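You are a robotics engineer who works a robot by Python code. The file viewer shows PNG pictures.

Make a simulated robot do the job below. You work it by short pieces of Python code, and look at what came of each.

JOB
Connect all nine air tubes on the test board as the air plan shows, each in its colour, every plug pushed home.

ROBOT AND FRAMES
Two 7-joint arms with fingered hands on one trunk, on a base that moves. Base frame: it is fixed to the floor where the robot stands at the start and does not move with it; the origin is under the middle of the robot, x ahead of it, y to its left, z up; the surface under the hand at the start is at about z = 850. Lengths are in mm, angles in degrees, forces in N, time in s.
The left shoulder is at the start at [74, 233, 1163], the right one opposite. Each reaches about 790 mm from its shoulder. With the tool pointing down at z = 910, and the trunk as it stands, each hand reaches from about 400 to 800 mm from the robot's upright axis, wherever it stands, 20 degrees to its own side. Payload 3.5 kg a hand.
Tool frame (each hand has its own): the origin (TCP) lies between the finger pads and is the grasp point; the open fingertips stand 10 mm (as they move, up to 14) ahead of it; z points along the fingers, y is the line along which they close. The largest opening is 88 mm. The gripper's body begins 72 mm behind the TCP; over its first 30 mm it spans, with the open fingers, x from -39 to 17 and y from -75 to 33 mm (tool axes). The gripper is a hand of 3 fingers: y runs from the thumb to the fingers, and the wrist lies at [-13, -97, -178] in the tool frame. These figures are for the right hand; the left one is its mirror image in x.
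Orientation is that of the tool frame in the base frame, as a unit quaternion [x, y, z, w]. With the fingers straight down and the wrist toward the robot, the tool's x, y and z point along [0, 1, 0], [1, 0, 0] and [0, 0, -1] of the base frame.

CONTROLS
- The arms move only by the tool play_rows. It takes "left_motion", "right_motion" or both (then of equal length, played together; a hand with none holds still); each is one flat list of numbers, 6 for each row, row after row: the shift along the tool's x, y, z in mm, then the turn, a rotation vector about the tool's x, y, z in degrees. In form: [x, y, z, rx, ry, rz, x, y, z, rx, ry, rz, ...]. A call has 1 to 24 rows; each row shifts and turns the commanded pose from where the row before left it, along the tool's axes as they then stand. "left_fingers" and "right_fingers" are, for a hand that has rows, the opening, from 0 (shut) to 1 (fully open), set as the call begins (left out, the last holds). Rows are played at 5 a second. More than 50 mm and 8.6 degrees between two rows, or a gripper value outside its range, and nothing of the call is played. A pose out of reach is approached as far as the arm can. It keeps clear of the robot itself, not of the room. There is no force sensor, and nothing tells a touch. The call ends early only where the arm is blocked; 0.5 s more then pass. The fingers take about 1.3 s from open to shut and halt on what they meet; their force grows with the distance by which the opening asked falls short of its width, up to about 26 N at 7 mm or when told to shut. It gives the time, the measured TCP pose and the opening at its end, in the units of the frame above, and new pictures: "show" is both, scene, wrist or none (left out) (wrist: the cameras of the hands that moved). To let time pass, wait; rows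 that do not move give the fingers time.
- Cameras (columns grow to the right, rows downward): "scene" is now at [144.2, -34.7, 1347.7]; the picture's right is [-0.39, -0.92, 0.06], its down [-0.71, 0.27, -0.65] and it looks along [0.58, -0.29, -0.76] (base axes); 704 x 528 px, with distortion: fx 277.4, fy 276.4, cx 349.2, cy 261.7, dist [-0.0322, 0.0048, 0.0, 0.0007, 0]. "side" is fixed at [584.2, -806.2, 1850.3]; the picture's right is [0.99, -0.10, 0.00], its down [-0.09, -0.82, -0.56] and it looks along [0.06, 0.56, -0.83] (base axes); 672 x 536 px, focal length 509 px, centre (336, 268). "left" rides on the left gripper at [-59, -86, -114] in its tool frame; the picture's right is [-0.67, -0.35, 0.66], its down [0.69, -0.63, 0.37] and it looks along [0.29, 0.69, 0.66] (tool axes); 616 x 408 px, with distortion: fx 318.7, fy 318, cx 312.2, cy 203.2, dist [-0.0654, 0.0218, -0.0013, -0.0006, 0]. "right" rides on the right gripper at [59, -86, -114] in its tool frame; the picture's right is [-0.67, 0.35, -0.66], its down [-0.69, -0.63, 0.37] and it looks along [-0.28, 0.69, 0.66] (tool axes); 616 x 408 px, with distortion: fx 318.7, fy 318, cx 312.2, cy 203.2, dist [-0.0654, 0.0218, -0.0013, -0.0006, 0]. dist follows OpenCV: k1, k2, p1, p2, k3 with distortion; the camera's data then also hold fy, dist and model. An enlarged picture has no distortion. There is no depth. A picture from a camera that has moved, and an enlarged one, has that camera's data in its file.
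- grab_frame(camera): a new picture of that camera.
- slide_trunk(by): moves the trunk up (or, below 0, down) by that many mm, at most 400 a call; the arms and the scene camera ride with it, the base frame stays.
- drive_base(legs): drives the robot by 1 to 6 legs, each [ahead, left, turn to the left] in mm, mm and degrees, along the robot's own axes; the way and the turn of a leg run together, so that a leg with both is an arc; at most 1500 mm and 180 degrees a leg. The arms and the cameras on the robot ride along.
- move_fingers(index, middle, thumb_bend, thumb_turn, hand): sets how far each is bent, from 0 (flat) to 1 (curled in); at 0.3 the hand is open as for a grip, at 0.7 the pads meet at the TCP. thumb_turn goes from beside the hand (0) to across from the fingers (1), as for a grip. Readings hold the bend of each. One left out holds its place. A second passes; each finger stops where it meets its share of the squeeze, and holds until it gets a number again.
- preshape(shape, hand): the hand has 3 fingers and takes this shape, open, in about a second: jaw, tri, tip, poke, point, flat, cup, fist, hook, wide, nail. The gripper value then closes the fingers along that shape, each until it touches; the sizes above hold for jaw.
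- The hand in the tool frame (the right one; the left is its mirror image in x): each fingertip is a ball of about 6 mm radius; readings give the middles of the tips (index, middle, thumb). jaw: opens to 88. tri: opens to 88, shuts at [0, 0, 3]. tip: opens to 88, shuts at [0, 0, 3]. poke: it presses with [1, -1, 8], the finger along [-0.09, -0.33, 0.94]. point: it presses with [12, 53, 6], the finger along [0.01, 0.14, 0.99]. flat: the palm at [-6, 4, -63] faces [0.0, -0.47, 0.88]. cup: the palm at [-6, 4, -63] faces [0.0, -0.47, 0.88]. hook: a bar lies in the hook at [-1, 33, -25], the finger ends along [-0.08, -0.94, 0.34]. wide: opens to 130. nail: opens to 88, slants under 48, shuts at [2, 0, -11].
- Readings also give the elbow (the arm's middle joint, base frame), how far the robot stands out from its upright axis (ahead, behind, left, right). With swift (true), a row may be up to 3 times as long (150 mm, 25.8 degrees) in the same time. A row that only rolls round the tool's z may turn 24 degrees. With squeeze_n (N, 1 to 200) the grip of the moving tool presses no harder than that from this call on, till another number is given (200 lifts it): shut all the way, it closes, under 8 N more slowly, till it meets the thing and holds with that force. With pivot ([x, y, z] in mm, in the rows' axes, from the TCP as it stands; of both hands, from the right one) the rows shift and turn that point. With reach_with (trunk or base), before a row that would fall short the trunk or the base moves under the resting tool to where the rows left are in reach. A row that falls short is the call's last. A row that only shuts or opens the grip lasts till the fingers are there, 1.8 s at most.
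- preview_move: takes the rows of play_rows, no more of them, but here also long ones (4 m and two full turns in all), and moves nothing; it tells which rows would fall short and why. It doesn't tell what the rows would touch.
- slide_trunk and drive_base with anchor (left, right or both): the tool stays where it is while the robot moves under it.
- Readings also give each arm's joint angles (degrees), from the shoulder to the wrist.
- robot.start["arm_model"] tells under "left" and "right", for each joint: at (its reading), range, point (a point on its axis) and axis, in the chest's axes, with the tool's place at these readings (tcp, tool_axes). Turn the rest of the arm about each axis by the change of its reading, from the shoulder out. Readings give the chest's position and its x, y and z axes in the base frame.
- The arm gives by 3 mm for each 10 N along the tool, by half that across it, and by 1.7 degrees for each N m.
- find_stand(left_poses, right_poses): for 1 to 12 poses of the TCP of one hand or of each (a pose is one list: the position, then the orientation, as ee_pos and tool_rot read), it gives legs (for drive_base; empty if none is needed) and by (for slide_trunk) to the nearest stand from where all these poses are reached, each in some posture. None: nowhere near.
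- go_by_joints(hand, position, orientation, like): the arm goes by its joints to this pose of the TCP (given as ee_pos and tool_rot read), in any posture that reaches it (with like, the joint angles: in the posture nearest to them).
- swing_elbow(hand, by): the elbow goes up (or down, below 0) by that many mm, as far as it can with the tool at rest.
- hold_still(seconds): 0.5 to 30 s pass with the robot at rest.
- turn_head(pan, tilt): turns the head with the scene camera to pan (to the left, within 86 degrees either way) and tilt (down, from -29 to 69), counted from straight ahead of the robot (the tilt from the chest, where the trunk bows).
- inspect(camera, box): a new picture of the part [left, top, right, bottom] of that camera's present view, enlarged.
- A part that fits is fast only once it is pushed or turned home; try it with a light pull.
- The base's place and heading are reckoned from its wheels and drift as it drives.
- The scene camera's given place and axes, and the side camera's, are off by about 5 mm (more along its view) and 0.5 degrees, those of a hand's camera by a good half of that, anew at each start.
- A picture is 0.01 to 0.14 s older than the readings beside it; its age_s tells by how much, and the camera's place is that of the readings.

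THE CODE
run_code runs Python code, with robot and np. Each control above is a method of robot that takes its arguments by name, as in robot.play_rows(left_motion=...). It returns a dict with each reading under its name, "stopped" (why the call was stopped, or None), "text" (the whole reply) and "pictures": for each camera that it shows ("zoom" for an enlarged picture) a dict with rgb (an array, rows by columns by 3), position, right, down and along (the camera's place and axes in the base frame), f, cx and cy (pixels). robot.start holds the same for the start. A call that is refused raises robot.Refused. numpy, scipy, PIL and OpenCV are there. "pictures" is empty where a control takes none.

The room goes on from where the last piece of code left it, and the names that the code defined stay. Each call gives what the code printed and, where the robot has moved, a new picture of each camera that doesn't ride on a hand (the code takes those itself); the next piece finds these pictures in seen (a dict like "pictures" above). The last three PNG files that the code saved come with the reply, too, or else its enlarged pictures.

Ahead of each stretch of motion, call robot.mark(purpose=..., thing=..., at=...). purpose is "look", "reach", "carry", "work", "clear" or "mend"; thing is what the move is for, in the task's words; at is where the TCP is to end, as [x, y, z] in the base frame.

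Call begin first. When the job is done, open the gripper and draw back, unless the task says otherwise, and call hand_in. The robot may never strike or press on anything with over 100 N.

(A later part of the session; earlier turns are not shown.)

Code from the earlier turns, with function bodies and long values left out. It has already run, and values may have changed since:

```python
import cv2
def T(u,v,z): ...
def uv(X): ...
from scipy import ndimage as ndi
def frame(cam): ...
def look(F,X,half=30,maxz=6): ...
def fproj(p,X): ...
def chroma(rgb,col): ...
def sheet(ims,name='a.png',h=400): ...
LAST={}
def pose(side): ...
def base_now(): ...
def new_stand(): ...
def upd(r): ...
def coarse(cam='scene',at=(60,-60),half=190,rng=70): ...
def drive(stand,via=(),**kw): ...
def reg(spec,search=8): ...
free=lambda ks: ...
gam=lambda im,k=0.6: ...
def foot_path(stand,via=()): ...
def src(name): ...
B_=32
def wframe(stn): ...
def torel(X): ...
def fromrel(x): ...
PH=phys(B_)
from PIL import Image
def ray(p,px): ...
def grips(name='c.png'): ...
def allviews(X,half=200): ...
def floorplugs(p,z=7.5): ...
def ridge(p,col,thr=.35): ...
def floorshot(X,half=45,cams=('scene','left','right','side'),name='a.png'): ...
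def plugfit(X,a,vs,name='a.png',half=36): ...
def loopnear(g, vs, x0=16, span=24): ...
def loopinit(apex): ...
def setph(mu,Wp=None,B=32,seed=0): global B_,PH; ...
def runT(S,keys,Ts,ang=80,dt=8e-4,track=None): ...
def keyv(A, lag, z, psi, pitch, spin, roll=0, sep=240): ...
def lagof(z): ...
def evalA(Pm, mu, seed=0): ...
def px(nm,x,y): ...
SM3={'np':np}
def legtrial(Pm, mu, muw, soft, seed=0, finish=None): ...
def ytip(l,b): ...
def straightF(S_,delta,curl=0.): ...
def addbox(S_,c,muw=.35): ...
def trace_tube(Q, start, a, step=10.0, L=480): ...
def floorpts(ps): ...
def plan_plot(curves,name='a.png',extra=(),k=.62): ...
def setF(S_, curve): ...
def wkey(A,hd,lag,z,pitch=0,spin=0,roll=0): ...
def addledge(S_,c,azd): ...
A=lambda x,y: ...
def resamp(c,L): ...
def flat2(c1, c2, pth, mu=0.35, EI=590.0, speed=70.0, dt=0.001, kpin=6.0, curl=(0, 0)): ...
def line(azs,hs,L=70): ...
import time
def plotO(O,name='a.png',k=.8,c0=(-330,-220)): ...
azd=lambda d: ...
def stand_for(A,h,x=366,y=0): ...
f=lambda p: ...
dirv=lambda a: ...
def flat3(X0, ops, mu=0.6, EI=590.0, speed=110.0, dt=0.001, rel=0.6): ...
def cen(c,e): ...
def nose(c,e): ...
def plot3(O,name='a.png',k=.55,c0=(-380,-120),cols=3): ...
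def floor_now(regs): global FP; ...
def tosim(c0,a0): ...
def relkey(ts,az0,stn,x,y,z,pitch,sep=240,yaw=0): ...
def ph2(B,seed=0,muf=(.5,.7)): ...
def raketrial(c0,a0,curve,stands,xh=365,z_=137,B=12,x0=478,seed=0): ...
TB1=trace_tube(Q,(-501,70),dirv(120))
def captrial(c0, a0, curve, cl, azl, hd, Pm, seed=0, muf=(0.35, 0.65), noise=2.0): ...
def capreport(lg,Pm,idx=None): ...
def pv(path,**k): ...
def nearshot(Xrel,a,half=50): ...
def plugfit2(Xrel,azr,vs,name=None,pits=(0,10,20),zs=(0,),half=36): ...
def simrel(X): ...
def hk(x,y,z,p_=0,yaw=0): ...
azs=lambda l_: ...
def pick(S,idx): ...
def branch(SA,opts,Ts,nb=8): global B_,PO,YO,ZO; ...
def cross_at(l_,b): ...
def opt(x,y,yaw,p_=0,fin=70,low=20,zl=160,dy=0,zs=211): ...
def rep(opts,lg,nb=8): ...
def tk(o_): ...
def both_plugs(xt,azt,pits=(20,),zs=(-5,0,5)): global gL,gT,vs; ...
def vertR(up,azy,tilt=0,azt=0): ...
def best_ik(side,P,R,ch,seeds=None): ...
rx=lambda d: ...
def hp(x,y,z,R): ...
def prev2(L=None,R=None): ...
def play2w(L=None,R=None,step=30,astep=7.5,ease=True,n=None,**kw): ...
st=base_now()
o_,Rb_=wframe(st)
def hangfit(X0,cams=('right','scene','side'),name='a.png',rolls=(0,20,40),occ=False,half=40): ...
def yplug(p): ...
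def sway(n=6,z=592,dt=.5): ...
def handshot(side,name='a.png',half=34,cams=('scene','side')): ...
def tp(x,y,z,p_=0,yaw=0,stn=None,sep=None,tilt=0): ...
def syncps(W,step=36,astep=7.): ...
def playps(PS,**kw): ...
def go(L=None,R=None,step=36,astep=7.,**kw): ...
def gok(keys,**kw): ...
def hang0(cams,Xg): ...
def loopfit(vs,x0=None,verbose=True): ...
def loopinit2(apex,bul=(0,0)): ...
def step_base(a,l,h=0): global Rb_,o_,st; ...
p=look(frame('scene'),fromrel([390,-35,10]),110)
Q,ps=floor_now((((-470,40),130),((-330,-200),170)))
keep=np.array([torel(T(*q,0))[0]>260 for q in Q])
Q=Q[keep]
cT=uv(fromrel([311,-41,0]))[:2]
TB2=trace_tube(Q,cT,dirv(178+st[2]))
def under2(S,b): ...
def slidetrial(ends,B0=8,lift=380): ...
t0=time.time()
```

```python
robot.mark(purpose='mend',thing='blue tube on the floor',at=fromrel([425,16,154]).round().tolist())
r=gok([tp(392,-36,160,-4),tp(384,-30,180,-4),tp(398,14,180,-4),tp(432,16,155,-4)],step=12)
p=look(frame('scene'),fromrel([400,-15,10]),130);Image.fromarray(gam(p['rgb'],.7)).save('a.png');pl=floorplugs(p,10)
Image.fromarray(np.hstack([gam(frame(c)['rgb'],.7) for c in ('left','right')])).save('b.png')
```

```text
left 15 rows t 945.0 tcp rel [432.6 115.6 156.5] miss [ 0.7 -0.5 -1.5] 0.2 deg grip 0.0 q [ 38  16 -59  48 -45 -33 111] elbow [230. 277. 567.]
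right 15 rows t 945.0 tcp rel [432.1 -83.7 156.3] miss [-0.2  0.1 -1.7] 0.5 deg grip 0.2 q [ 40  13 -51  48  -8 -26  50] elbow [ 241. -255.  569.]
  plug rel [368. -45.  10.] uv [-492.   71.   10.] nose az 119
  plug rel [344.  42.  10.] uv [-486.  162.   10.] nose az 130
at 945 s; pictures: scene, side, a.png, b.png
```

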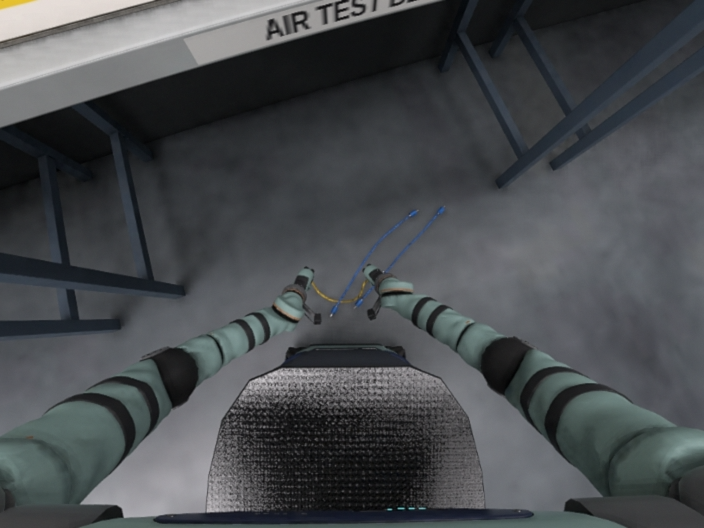

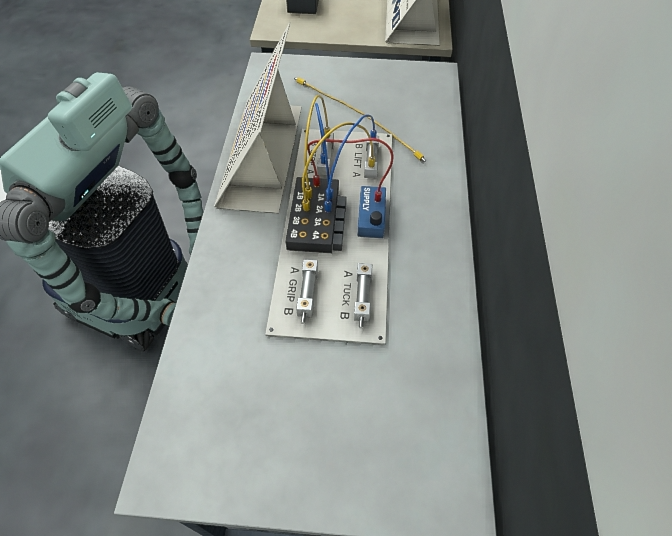

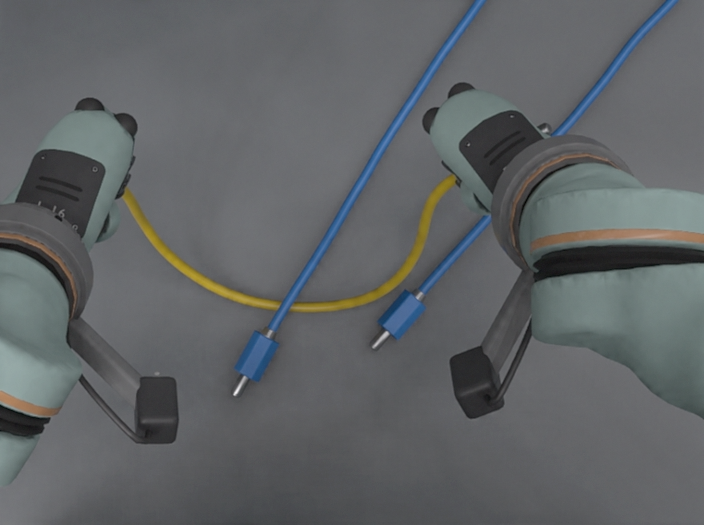

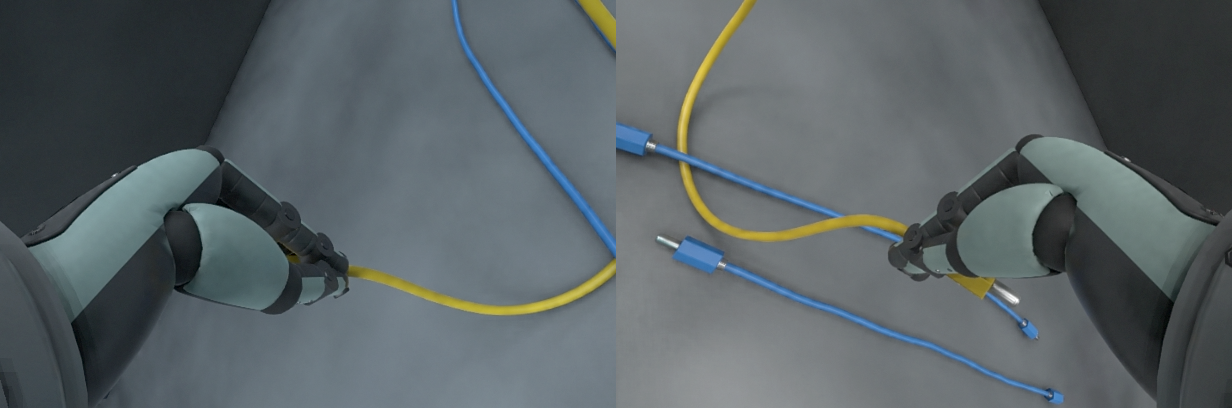

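```python
robot.mark(purpose='mend',thing='blue tube on the floor',at=fromrel([550,-50,162]).round().tolist())
r=gok([tp(484,-12,160,-2)],step=12)
if r: step_base(70,-40)
p=look(frame('scene'),fromrel([430,-20,10]),190);Image.fromarray(gam(p['rgb'],.7)).save('a.png');pl=floorplugs(p,10)
```

```text
left 8 rows t 947.8 tcp rel [483.4  87.6 162.5] miss [-0.6  0.  -0.5] 0.4 deg grip 0.0 q [ 47  10 -58  38 -36 -29 102] elbow [269. 243. 573.]
right 8 rows t 947.8 tcp rel [ 483.8 -111.3  162.8] miss [-0.3  0.6 -0.2] 0.4 deg grip 0.2 q [ 49  16 -58  42   9 -22  42] elbow [ 286. -262.  581.]
t 949.4 [-767.35  174.15  -19.46] None
  plug rel [294.  -5.  10.] uv [-491.   71.   10.] nose az 118
  plug rel [273.  83.  10.] uv [-483.  162.   10.] nose az 135
at 949 s; pictures: scene, side, a.png
```

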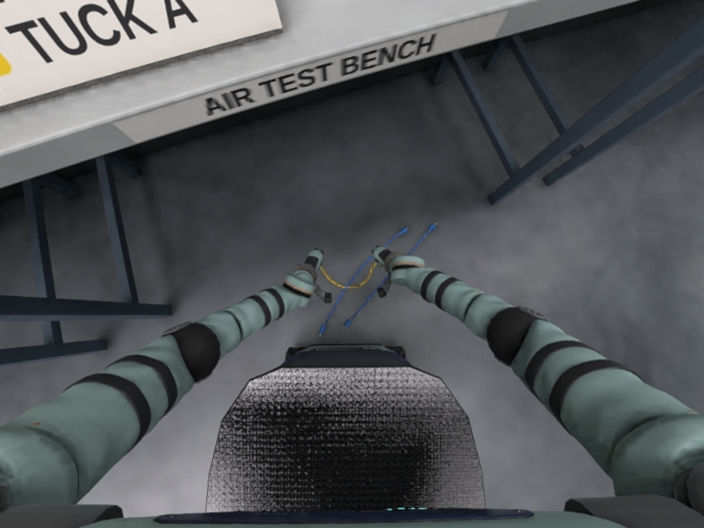

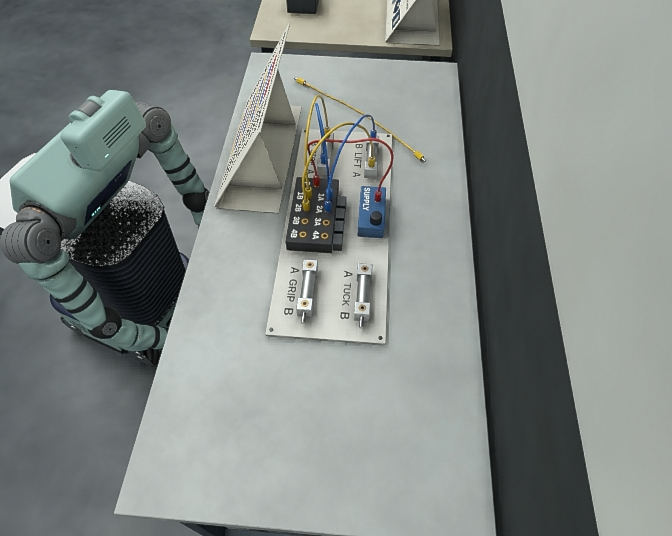

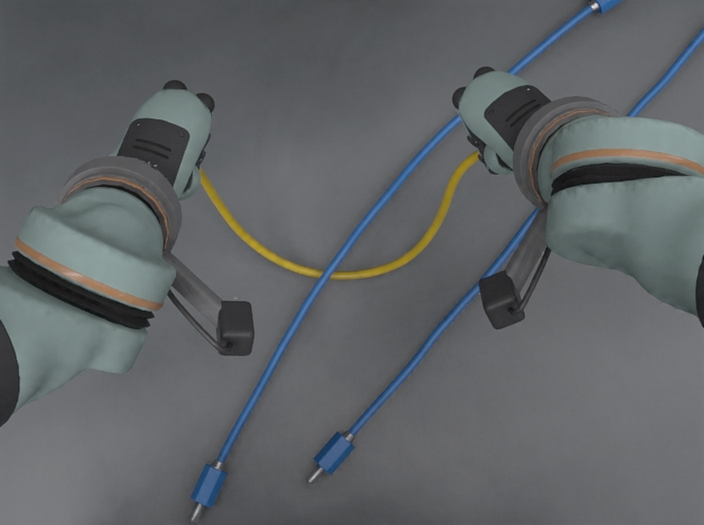

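```python
robot.mark(purpose='mend',thing='blue tube on the floor',at=fromrel([525,-58,290]).round().tolist())
r=gok([tp(515,-36,174,-2),tp(545,-58,200,-2),tp(538,-60,245,-2),tp(525,-60,300,-2)],step=14)
p=look(frame('scene'),fromrel([480,-40,60]),240);Image.fromarray(gam(p['rgb'],.7)).save('a.png');pl=floorplugs(p,10)
Image.fromarray(np.hstack([gam(frame(c)['rgb'],.7) for c in ('left','right')])).save('b.png')
```

```text
left 18 rows t 953.4 tcp rel [523.1  39.7 300.7] miss [-1.9  0.7 -2.3] 0.2 deg grip 0.0 q [ 46  20 -52  80   3 -60  75] elbow [270. 294. 582.]
right 18 rows t 953.4 tcp rel [ 524.8 -160.4  301.9] miss [-1.  -0.4 -1.1] 0.4 deg grip 0.2 q [ 52  44 -60  86  33 -49  48] elbow [ 310. -390.  638.]
  plug rel [ 630. -192.   10.] uv [-238. -216.   10.] nose az -72
  plug rel [317.  74.  10.] uv [-444.  138.   10.] nose az 129
  plug rel [295.  -5.  10.] uv [-491.   71.   10.] nose az 119
at 953 s; pictures: scene, side, a.png, b.png
```

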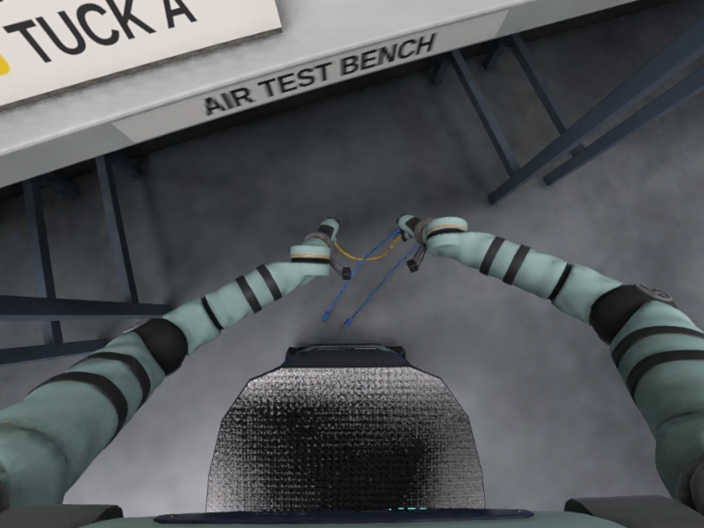

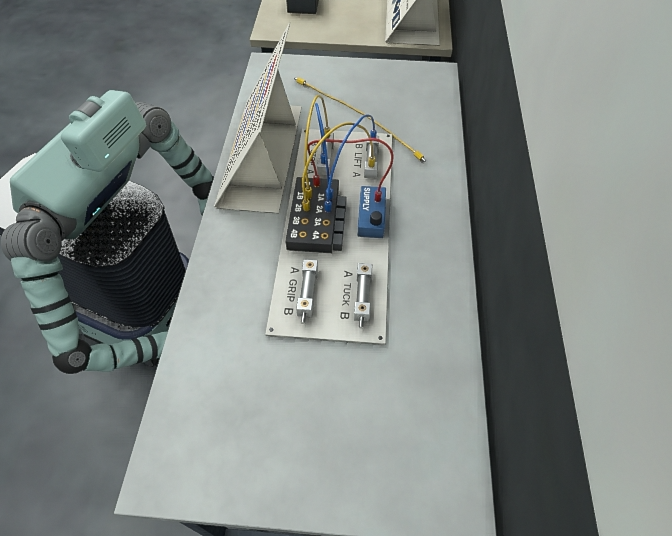

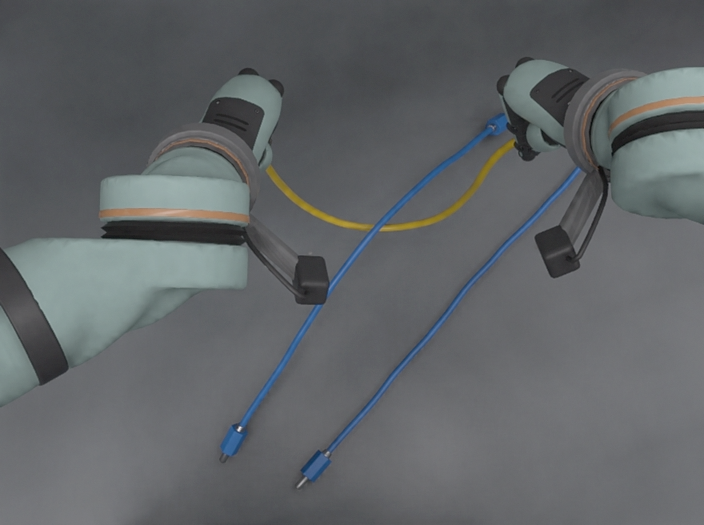

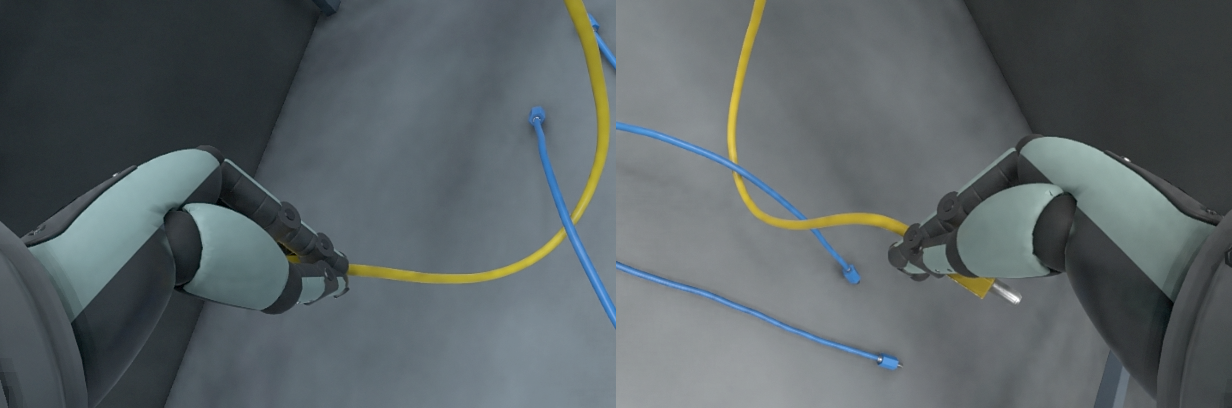

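```python
robot.mark(purpose='mend',thing='blue tube on the floor',at=fromrel([500,-45,450]).round().tolist())
r=gok([tp(515,-58,380,-2),tp(500,-45,455,-2)],step=16);upd(robot.hold_still(seconds=0.7))
p=look(frame('scene'),fromrel([480,-40,200]),260);Image.fromarray(gam(p['rgb'],.7)).save('a.png')
Image.fromarray(np.hstack([gam(frame(c)['rgb'],.7) for c in ('left','right')])).save('b.png');grips('c.png')
```

```text
left 14 rows t 956.6 tcp rel [502.5  55.4 458. ] miss [ 2.5 -0.5  0. ] 0.2 deg grip 0.0 q [ 40  24 -41 117  23 -95  71] elbow [246. 320. 580.]
right 14 rows t 956.6 tcp rel [ 502.2 -143.8  459.5] miss [2.  0.  1.5] 0.5 deg grip 0.2 q [ 56  57 -54 120  51 -78  63] elbow [ 322. -437.  697.]
left 0.0 [0.72, 0.69, 0.7, 1.0] [[-6.1, -3.3, 1.7], [7.0, 4.2, 5.3], [0.0, -8.1, 2.4]]
right 0.2 [0.72, 0.71, 0.32, 1.0] [[7.3, -3.6, 1.4], [-6.0, 1.0, 4.1], [-0.9, 1.0, 2.7]]
at 959 s; pictures: scene, side, a.png, b.png, c.png
```

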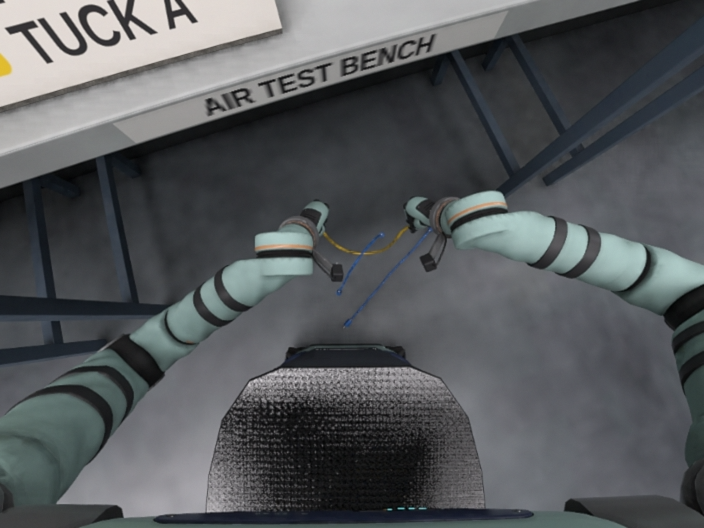

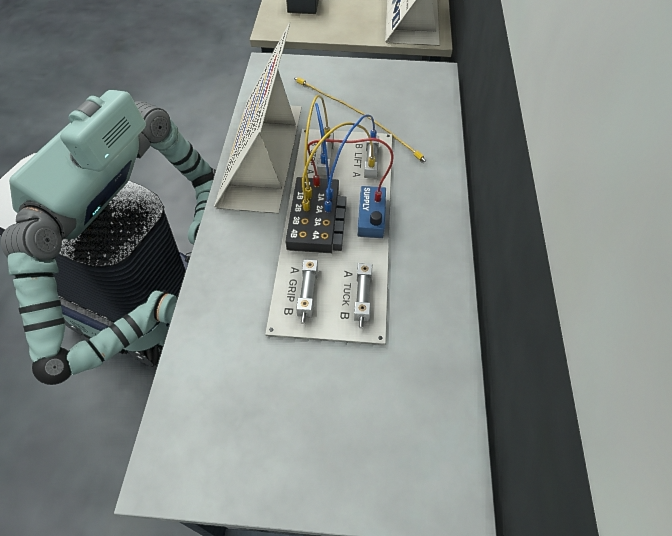

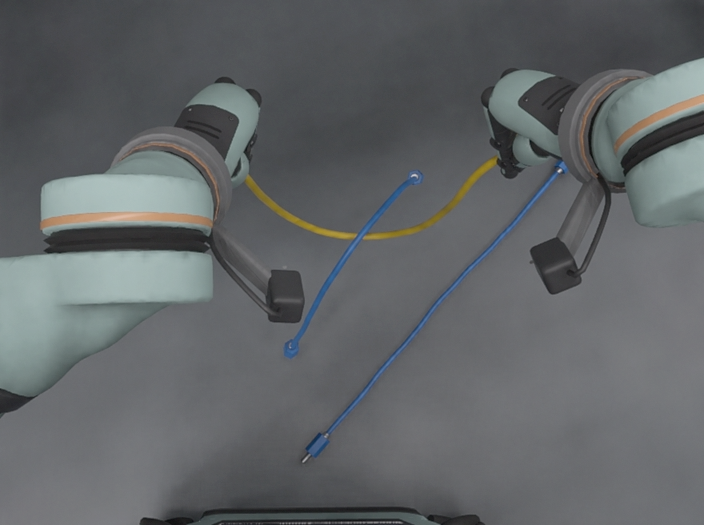

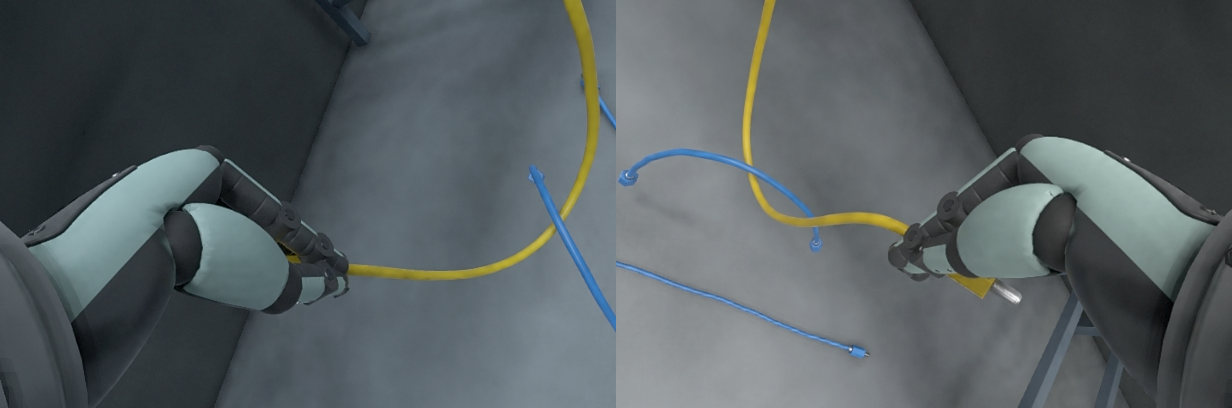

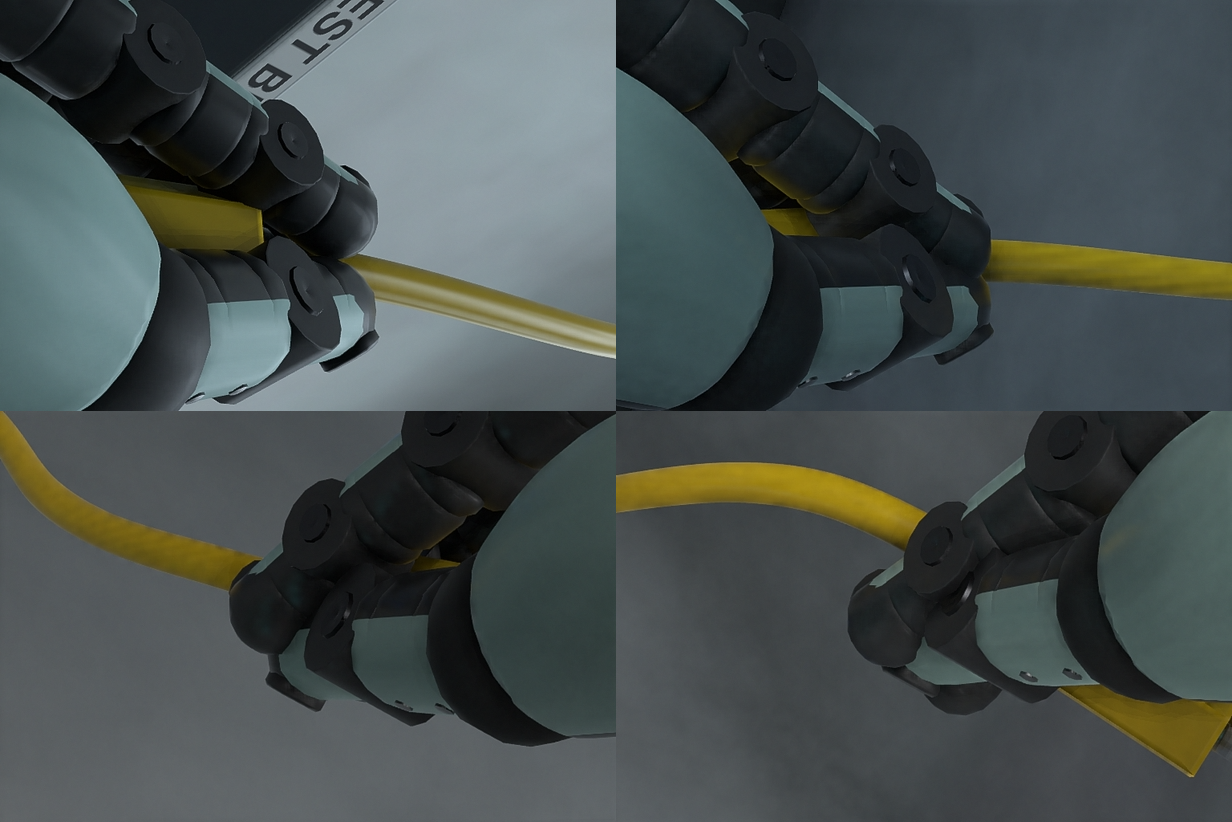

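```python
sA=np.array([-1000.,-490,0]);FP=TB1[::2];print(foot_path(sA,via=[(-920,40,-10)]))
robot.mark(purpose='mend',thing='blue tube',at=T(-500,-535,900).round().tolist())
r=drive(sA,via=[(-925,30,-10)]);st=base_now();o_,Rb_=wframe(st);print(r.get('stopped'),LAST['trunk travel left (down, up)'])
r=upd(robot.slide_trunk(by=400));print(r.get('stopped'),LAST['trunk travel left (down, up)'],[torel(pose(s_)[0]).round() for s_ in ('left','right')],[np.round(LAST[s_+'_joint angles']).astype(int) for s_ in ('left','right')])
```

```text
[54, 175]
t 964.6 base [-999.95 -492.98    0.44] L [-496.47 -434.5   457.9 ] R [-494.85 -635.45  457.7 ]
None [0.0, 455.0]
None [-400.0, 55.0] [array([505.,  54., 858.]), array([ 505., -145.,  856.])] [array([ 24,   3, -28,  73,  16, -64,  40]), array([ 40,  32, -57,  72,  58, -58,  29])]
at 971 s; pictures: scene, side
```

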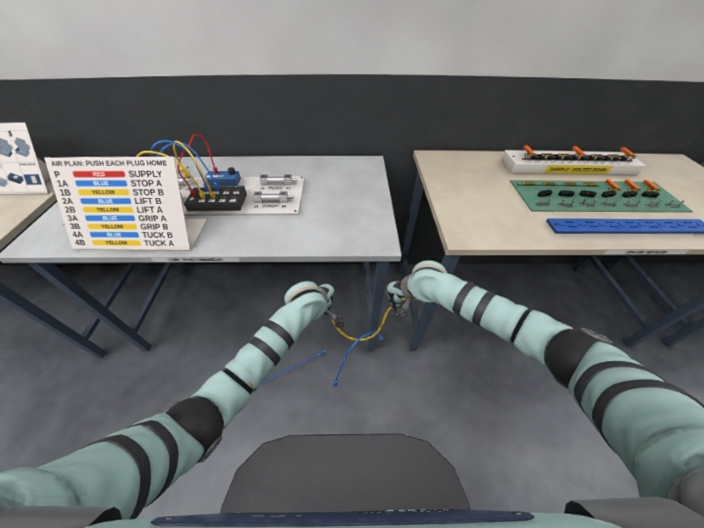

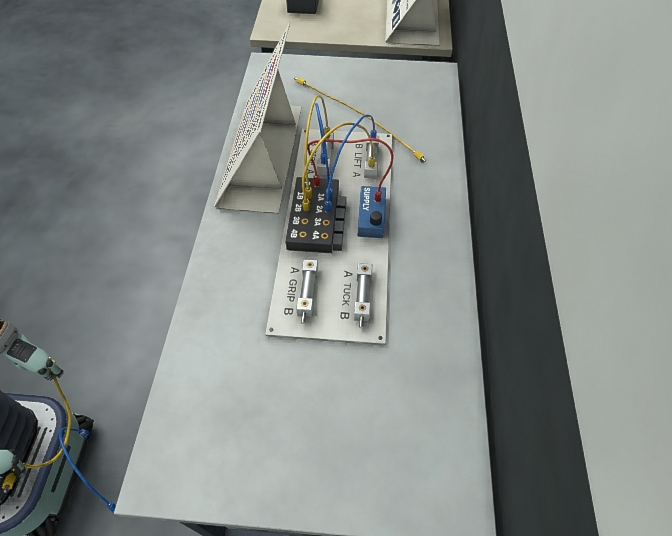

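```python
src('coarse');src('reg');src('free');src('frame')
p=frame('scene');im=np.ascontiguousarray(p['rgb']).copy()
for X in (T(-297,-678,849.4),T(385,-678,849.4),T(-297,0,849.4),T(-84,-322,856),T(180,-322,856),T(-279,-620,0)):
    q=fproj(p,X[None])[0];cv2.circle(im,(int(round(q[0])),int(round(q[1]))),2,(255,0,0),-1)
Image.fromarray(cv2.resize(im[120:380,150:480],None,fx=3,fy=3,interpolation=cv2.INTER_CUBIC)).save('a.png')
for ks in ([tp(530,-20,1060,-2),tp(550,0,1270,-2)],[tp(530,-20,1060,-2),tp(550,0,1270,-2),tp(640,0,1270,-2),tp(640,0,1020,-2),tp(380,0,1020,-2)]): print(prev2([k['left'] for k in ks],[k['right'] for k in ks]))
```

```text
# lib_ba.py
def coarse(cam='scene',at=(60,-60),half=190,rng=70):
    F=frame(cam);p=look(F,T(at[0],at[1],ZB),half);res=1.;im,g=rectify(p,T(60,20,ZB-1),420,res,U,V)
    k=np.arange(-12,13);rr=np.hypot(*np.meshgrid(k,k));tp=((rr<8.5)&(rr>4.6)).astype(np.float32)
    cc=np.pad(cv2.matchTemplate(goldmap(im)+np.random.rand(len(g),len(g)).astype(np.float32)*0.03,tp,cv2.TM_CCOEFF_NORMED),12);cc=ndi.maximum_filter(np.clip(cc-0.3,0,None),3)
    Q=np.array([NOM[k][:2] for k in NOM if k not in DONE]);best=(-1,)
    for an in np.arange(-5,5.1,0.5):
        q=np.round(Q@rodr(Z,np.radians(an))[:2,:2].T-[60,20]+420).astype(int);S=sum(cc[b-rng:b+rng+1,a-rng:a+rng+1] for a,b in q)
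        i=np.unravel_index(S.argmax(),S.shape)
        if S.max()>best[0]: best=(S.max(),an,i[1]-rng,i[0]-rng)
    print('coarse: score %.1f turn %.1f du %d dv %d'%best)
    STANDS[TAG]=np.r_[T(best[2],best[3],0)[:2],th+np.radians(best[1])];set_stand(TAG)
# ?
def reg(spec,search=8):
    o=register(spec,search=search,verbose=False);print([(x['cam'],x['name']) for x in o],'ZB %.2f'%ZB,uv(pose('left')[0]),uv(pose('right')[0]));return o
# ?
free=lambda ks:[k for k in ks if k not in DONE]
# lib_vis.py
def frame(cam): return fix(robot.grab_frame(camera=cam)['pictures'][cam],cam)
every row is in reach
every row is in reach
at 971 s; pictures: scene, side, a.png
```

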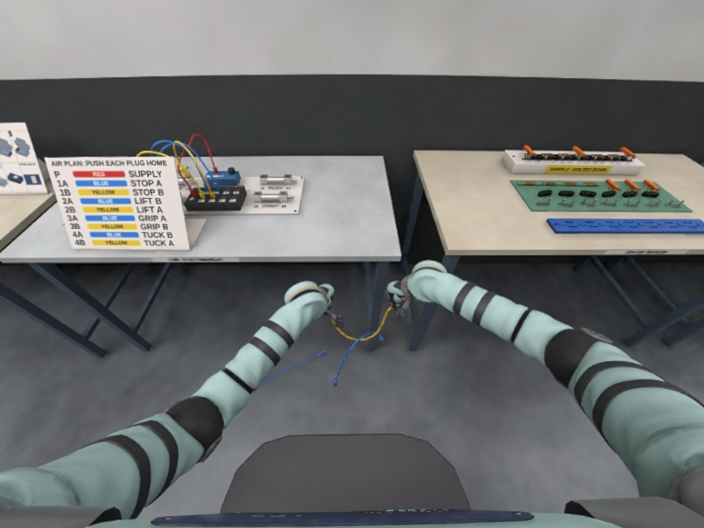

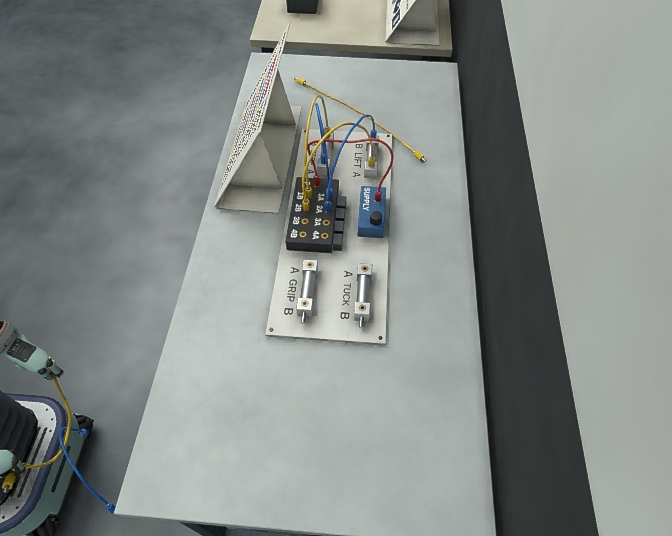

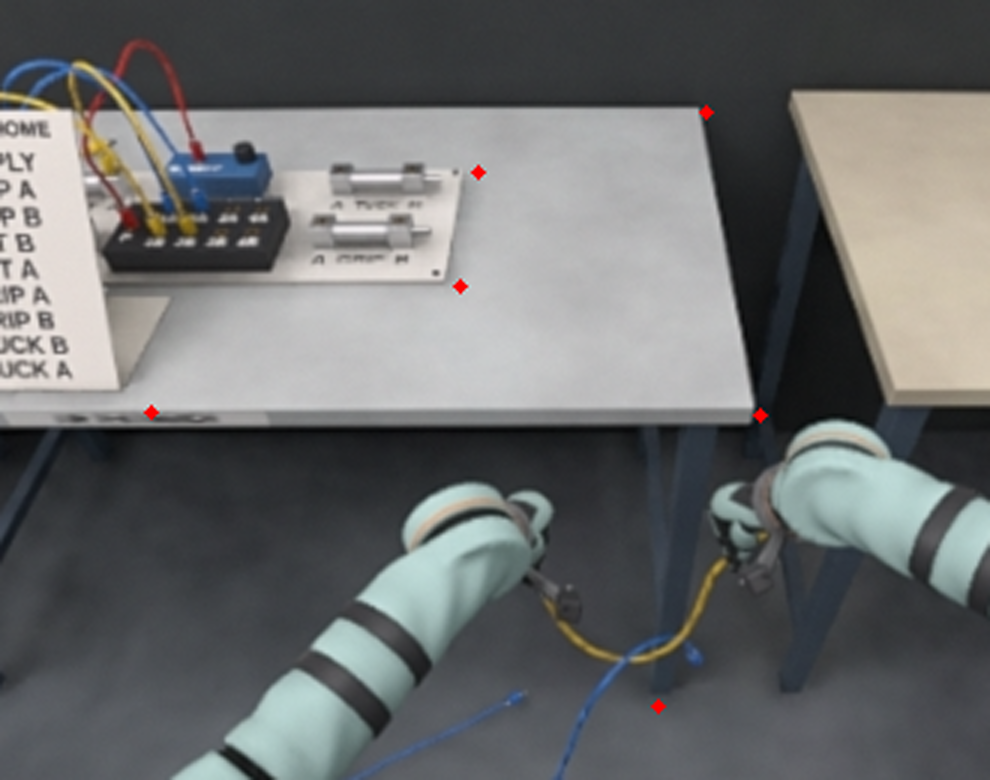

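```python
robot.mark(purpose='carry',thing='blue tube',at=fromrel([560,0,1275]).round().tolist())
r=gok([tp(530,-20,1060,-2),tp(560,0,1275,-2)],step=30)
def blueplugs(cams=('scene','side'),Xs=(),half=70):
    out=[]
    for X in Xs:
        Ls=[]
        for c in cams:
            p=look(frame(c),X,half)
            if p is None: continue
            ch=cv2.GaussianBlur(chroma(p['rgb'],'b'),(0,0),1.);d=ndi.distance_transform_edt(ch>.3);y,x=np.nonzero(d>d.max()*.85);Ls.append(ray(p,(x.mean(),y.mean())))
        A_=sum(np.eye(3)-np.outer(d,d)/(d@d) for o,d in Ls);b=sum((np.eye(3)-np.outer(d,d)/(d@d))@o for o,d in Ls);Y=np.linalg.solve(A_,b);out.append(Y);print('blue plug uv',uv(Y).round(),'rel',torel(Y).round(),'miss',[round(float(np.linalg.norm(np.cross(Y-o,d/np.linalg.norm(d)))),1) for o,d in Ls])
    return out
upd(robot.hold_still(seconds=.6));BP=blueplugs(Xs=[fromrel([450,60,910]),fromrel([630,-60,910])],half=90);Image.new('RGB',(8,8)).save('a.png')
```

```text
left 18 rows t 976.1 tcp rel [ 559.   100.6 1276.6] miss [-0.8  0.7 -1.4] 0.3 deg grip 0.0 q [  65   14   -8   90   78 -142   70] elbow [ 315.  243. 1230.]
right 18 rows t 976.1 tcp rel [ 559.1 -101.2 1279.4] miss [-1.3 -1.5  1.4] 0.5 deg grip 0.2 q [  84   41  -48   78  108 -107   52] elbow [ 320. -335. 1362.]
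blue plug uv [-528. -408.  893.] rel [473.  82. 893.] miss [1.9, 1.9]
blue plug uv [-372. -585.  941.] rel [627. -97. 941.] miss [2.6, 2.6]
at 977 s; pictures: scene, side, a.png
```

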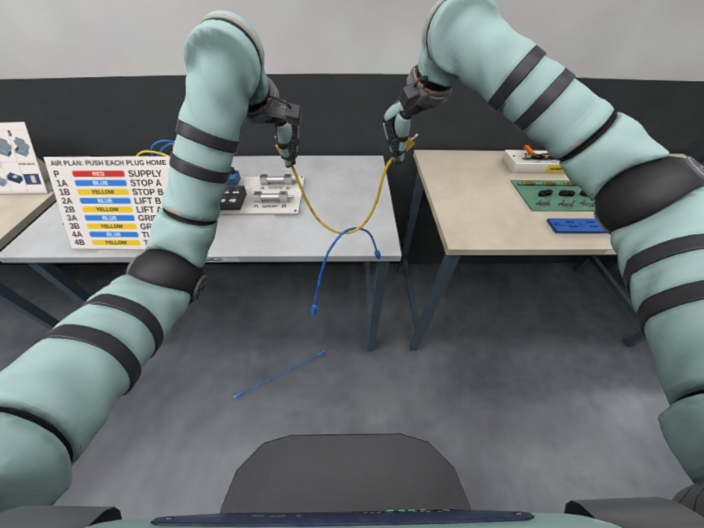

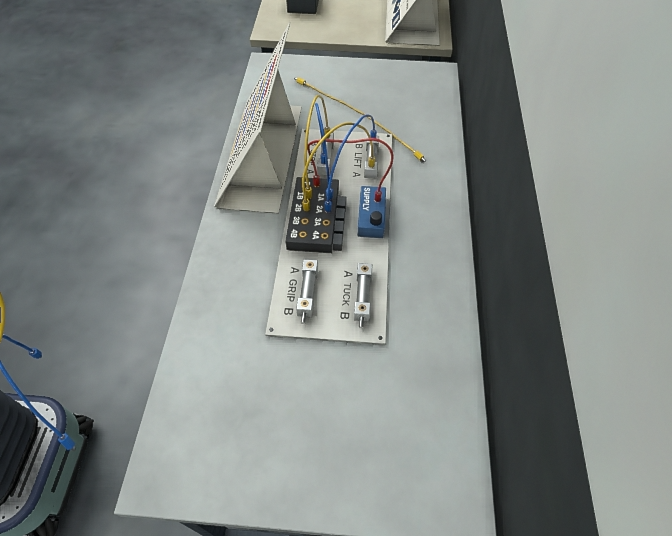

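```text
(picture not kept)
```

```python
sB=np.array([-635.,-505,0]);print(foot_path(sB));robot.mark(purpose='carry',thing='blue tube',at=T(20,-585,1285).round().tolist())
r=gok([tp(575,-15,1292,-2)],step=20);r=drive(sB);print(r.get('stopped'))
coarse('scene',at=(60,-120),half=260,rng=45);o=reg({'scene':free(['3A','3B','4A','4B','GRIPA','GRIPB','TUCKA','TUCKB'])});st=base_now();o_,Rb_=wframe(st);print(st)
BP=blueplugs(Xs=[fromrel([488,67,910]),fromrel([642,-112,958])],half=60);Image.new('RGB',(8,8)).save('a.png')
```

```text
[105]
left 4 rows t 978.5 tcp rel [ 574.4   85.4 1294.8] miss [-0.5  0.6 -0.2] 0.4 deg grip 0.0 q [  70   13   -9   84   74 -138   68] elbow [ 322.  235. 1254.]
right 4 rows t 978.5 tcp rel [ 575.2 -114.1 1294.5] miss [-0.1  0.5 -0.5] 0.5 deg grip 0.2 q [  86   40  -47   72  108 -108   48] elbow [ 324. -330. 1372.]
t 982.6 base [-633.14 -506.64    0.54] L [ -57.31 -415.15 1295.2 ] R [ -55.46 -616.37 1294.3 ]
None
coarse: score 1.4 turn 0.0 du 7 dv 10
base [-645.06 -507.77   -0.17] new obs 4 max res 0.08
[('scene', 'GRIPA'), ('scene', 'GRIPB'), ('scene', 'TUCKA'), ('scene', 'TUCKB')] ZB 895.37 [ -68.13 -423.48 1295.2 ] [ -68.79 -624.71 1294.3 ]
[-645.06 -507.77   -0.17]
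blue plug uv [-153. -428.  897.] rel [492.  81. 897.] miss [3.0, 3.0]
blue plug uv [   2. -621.  950.] rel [ 647. -111.  950.] miss [0.4, 0.4]
at 990 s; pictures: scene, side, a.png
```

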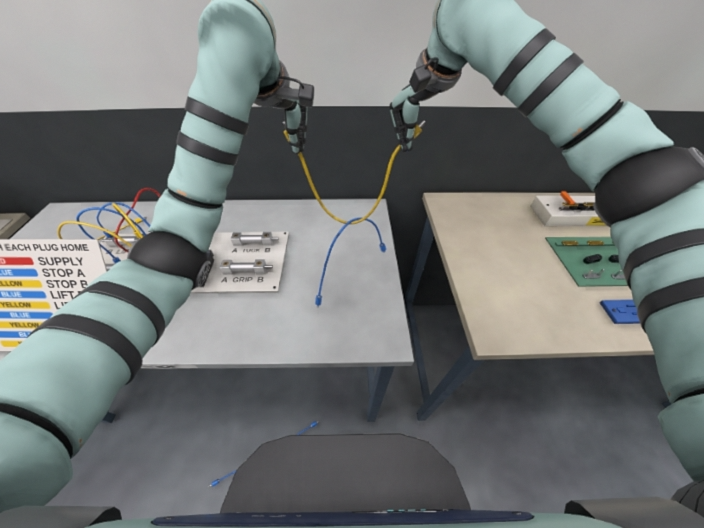

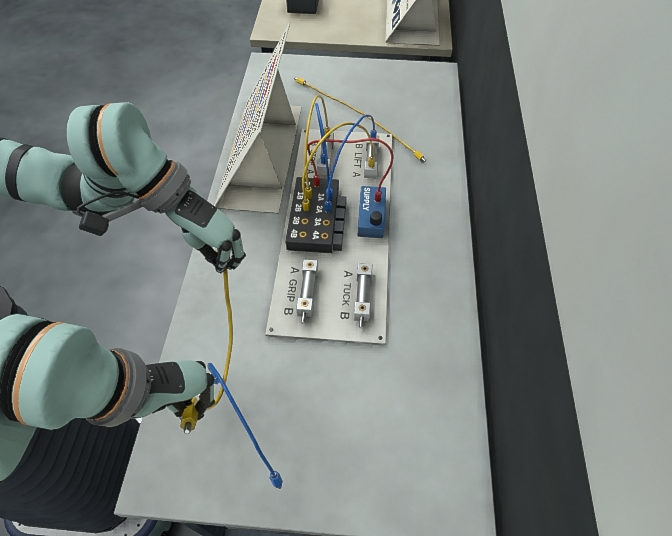

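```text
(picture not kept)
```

```python
Fs={c:frame(c) for c in ('scene','side','left','right')}
Image.fromarray(Fs['scene']['rgb']).save('a.png')
Xc=T(-75,-520,1000)
sheet([gam(look(Fs['side'],Xc,380)['rgb'],.8)],'b.png',900)
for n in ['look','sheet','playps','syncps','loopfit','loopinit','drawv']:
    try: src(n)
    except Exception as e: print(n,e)
```

```text
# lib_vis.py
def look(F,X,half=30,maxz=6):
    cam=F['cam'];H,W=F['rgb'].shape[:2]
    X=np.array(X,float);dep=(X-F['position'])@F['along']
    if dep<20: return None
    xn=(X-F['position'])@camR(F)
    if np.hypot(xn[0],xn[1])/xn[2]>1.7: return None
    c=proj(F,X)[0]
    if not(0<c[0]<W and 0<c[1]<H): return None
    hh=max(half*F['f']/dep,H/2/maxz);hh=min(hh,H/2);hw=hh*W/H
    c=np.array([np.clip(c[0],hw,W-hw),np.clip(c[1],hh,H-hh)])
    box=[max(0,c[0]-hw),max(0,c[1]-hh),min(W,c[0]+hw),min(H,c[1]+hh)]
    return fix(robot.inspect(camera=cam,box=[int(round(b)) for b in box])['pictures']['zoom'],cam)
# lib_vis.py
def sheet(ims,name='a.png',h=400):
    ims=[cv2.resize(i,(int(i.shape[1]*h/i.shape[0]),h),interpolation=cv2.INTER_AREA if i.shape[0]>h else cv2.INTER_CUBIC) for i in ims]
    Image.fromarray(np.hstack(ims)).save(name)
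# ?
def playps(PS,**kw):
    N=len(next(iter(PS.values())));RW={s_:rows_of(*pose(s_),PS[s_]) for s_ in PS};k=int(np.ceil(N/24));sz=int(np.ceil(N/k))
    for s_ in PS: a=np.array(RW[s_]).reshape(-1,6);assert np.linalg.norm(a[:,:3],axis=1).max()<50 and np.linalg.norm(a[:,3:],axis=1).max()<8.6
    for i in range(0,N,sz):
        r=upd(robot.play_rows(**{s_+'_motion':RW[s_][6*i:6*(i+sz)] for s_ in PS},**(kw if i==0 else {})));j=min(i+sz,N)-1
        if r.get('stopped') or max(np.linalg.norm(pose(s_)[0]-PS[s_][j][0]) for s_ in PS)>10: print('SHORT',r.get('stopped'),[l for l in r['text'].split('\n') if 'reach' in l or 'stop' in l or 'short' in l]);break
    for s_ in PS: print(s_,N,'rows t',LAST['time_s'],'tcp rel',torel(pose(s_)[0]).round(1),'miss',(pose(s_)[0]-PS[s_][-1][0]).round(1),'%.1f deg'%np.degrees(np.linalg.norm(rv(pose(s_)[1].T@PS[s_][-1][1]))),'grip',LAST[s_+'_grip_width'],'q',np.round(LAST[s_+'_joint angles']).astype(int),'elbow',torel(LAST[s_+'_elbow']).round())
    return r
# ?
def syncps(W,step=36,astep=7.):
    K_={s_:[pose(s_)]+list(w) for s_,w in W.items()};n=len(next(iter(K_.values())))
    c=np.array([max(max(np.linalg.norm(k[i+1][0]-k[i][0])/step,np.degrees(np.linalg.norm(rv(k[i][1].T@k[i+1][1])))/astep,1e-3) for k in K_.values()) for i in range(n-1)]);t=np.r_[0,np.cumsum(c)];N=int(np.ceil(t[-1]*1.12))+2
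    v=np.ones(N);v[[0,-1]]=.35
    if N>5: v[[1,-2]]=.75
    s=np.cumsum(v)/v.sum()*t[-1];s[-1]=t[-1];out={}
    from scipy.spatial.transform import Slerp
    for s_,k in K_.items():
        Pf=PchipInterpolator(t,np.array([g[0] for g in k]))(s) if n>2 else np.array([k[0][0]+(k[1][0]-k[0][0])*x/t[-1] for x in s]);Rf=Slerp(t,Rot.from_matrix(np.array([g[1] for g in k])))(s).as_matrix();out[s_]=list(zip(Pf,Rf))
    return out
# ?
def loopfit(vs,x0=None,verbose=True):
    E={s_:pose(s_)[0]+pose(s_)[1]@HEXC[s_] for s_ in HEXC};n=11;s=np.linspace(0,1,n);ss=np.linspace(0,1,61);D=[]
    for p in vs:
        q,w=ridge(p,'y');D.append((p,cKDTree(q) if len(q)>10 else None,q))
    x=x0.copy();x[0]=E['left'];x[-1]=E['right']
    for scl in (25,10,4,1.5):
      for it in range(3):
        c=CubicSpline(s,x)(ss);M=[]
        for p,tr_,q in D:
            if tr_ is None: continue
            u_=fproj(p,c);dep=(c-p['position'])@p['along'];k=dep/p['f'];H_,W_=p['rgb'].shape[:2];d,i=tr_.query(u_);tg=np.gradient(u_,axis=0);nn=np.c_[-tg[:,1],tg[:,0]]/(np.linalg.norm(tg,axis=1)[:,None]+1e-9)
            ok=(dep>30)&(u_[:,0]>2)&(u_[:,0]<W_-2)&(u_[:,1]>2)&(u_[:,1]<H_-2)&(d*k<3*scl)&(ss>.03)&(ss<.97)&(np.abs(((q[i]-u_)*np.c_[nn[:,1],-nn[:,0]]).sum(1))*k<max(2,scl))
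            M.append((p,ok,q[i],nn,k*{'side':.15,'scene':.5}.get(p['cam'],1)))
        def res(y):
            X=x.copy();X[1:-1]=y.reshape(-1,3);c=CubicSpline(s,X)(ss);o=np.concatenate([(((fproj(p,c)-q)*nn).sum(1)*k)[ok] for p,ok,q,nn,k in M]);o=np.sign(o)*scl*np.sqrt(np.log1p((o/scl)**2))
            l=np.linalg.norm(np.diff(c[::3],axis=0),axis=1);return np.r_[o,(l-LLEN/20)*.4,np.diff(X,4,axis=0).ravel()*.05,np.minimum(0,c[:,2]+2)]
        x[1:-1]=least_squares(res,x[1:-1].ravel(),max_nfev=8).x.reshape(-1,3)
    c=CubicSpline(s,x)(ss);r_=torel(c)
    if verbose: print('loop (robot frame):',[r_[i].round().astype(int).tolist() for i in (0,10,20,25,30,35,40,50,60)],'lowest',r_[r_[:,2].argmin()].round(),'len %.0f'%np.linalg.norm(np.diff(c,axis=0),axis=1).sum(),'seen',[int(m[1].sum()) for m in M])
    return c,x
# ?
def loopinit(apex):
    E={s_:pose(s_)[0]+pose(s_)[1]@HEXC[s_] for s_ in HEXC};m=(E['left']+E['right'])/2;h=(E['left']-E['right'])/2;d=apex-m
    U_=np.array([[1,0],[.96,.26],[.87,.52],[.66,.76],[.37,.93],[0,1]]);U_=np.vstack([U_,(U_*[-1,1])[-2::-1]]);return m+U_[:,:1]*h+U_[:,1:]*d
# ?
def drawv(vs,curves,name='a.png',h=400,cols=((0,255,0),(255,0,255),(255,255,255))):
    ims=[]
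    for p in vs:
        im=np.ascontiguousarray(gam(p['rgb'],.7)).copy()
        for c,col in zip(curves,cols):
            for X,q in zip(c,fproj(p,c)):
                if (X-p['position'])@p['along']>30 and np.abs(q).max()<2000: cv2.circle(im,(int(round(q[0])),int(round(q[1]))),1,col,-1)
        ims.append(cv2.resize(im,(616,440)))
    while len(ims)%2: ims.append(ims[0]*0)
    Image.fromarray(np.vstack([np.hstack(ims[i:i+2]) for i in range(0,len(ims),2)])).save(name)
at 990 s; pictures: a.png, b.png
```

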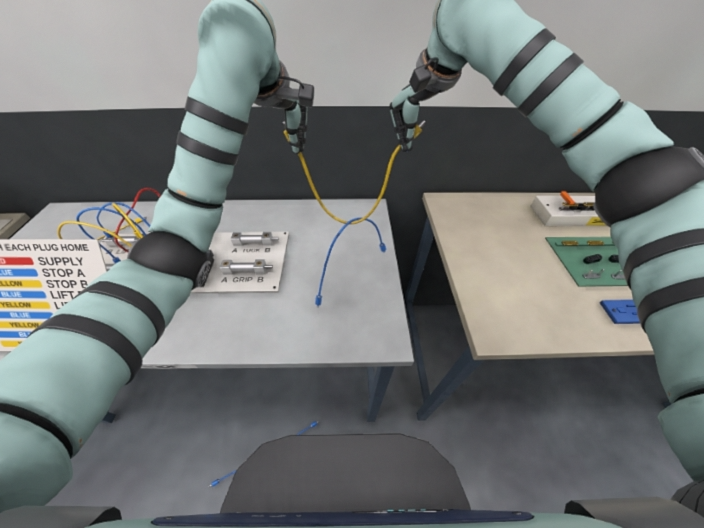

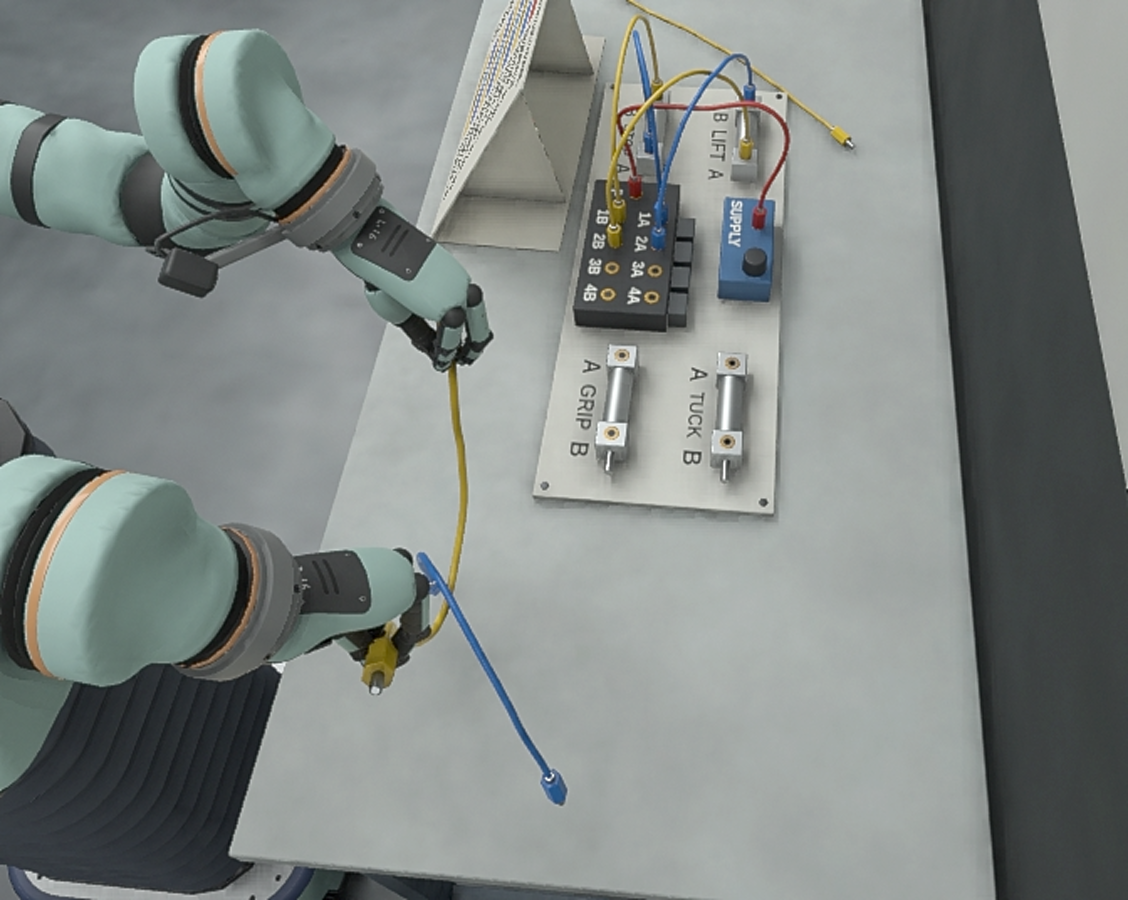

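```python
print(torel(T(-60,-500,850)).round(),torel(T(-297,-500,850)).round(), torel(T(385,-500,850)).round())
ks=[tp(657,-75,1290,-2),tp(657,-78,1258,-2),tp(675,-30,1250,-2),tp(690,5,1240,-2),tp(700,8,1200,-2)]
print(prev2([k['left'] for k in ks],[k['right'] for k in ks]))
vs=allviews(T(-90,-515,1100),260)
c,x=loopfit(vs,loopinit(fromrel([550,-5,1130])))
print(uv(c[30]).round())
bp=blueplugs(Xs=(T(-153,-428,897),T(2,-621,950)),half=50)
```

```text
[585.  10. 850.] [348.   9. 850.] [1030.   11.  850.]
right hand would fall short: row 3, 4, 5 (row 3: the arm is stretched; short by 9.0 mm and 0.0 degrees; no clear posture reaches the last pose from here; it does with the base 100.0 mm ahead and 0.0 to the left; it does with the tool turned by [14.0, -27.0, 2.0] degrees about the base axes; with rea
loop (robot frame): [[579, 86, 1292], [574, 69, 1223], [571, 43, 1156], [568, 19, 1130], [565, -13, 1120], [565, -44, 1134], [565, -64, 1163], [569, -83, 1233], [585, -107, 1295]] lowest [ 565.  -13. 1120.] len 427 seen [51, 48, 56, 44]
[ -80. -522. 1120.]
blue plug uv [-155. -433.  918.] rel [490.  77. 918.] miss [5.7, 5.7]
blue plug uv [   2. -621.  950.] rel [ 647. -111.  950.] miss [0.5, 0.5]
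at 990 s; pictures: scene, side, 3427_zoom.png, 3429_zoom.png, 3431_zoom.png
```

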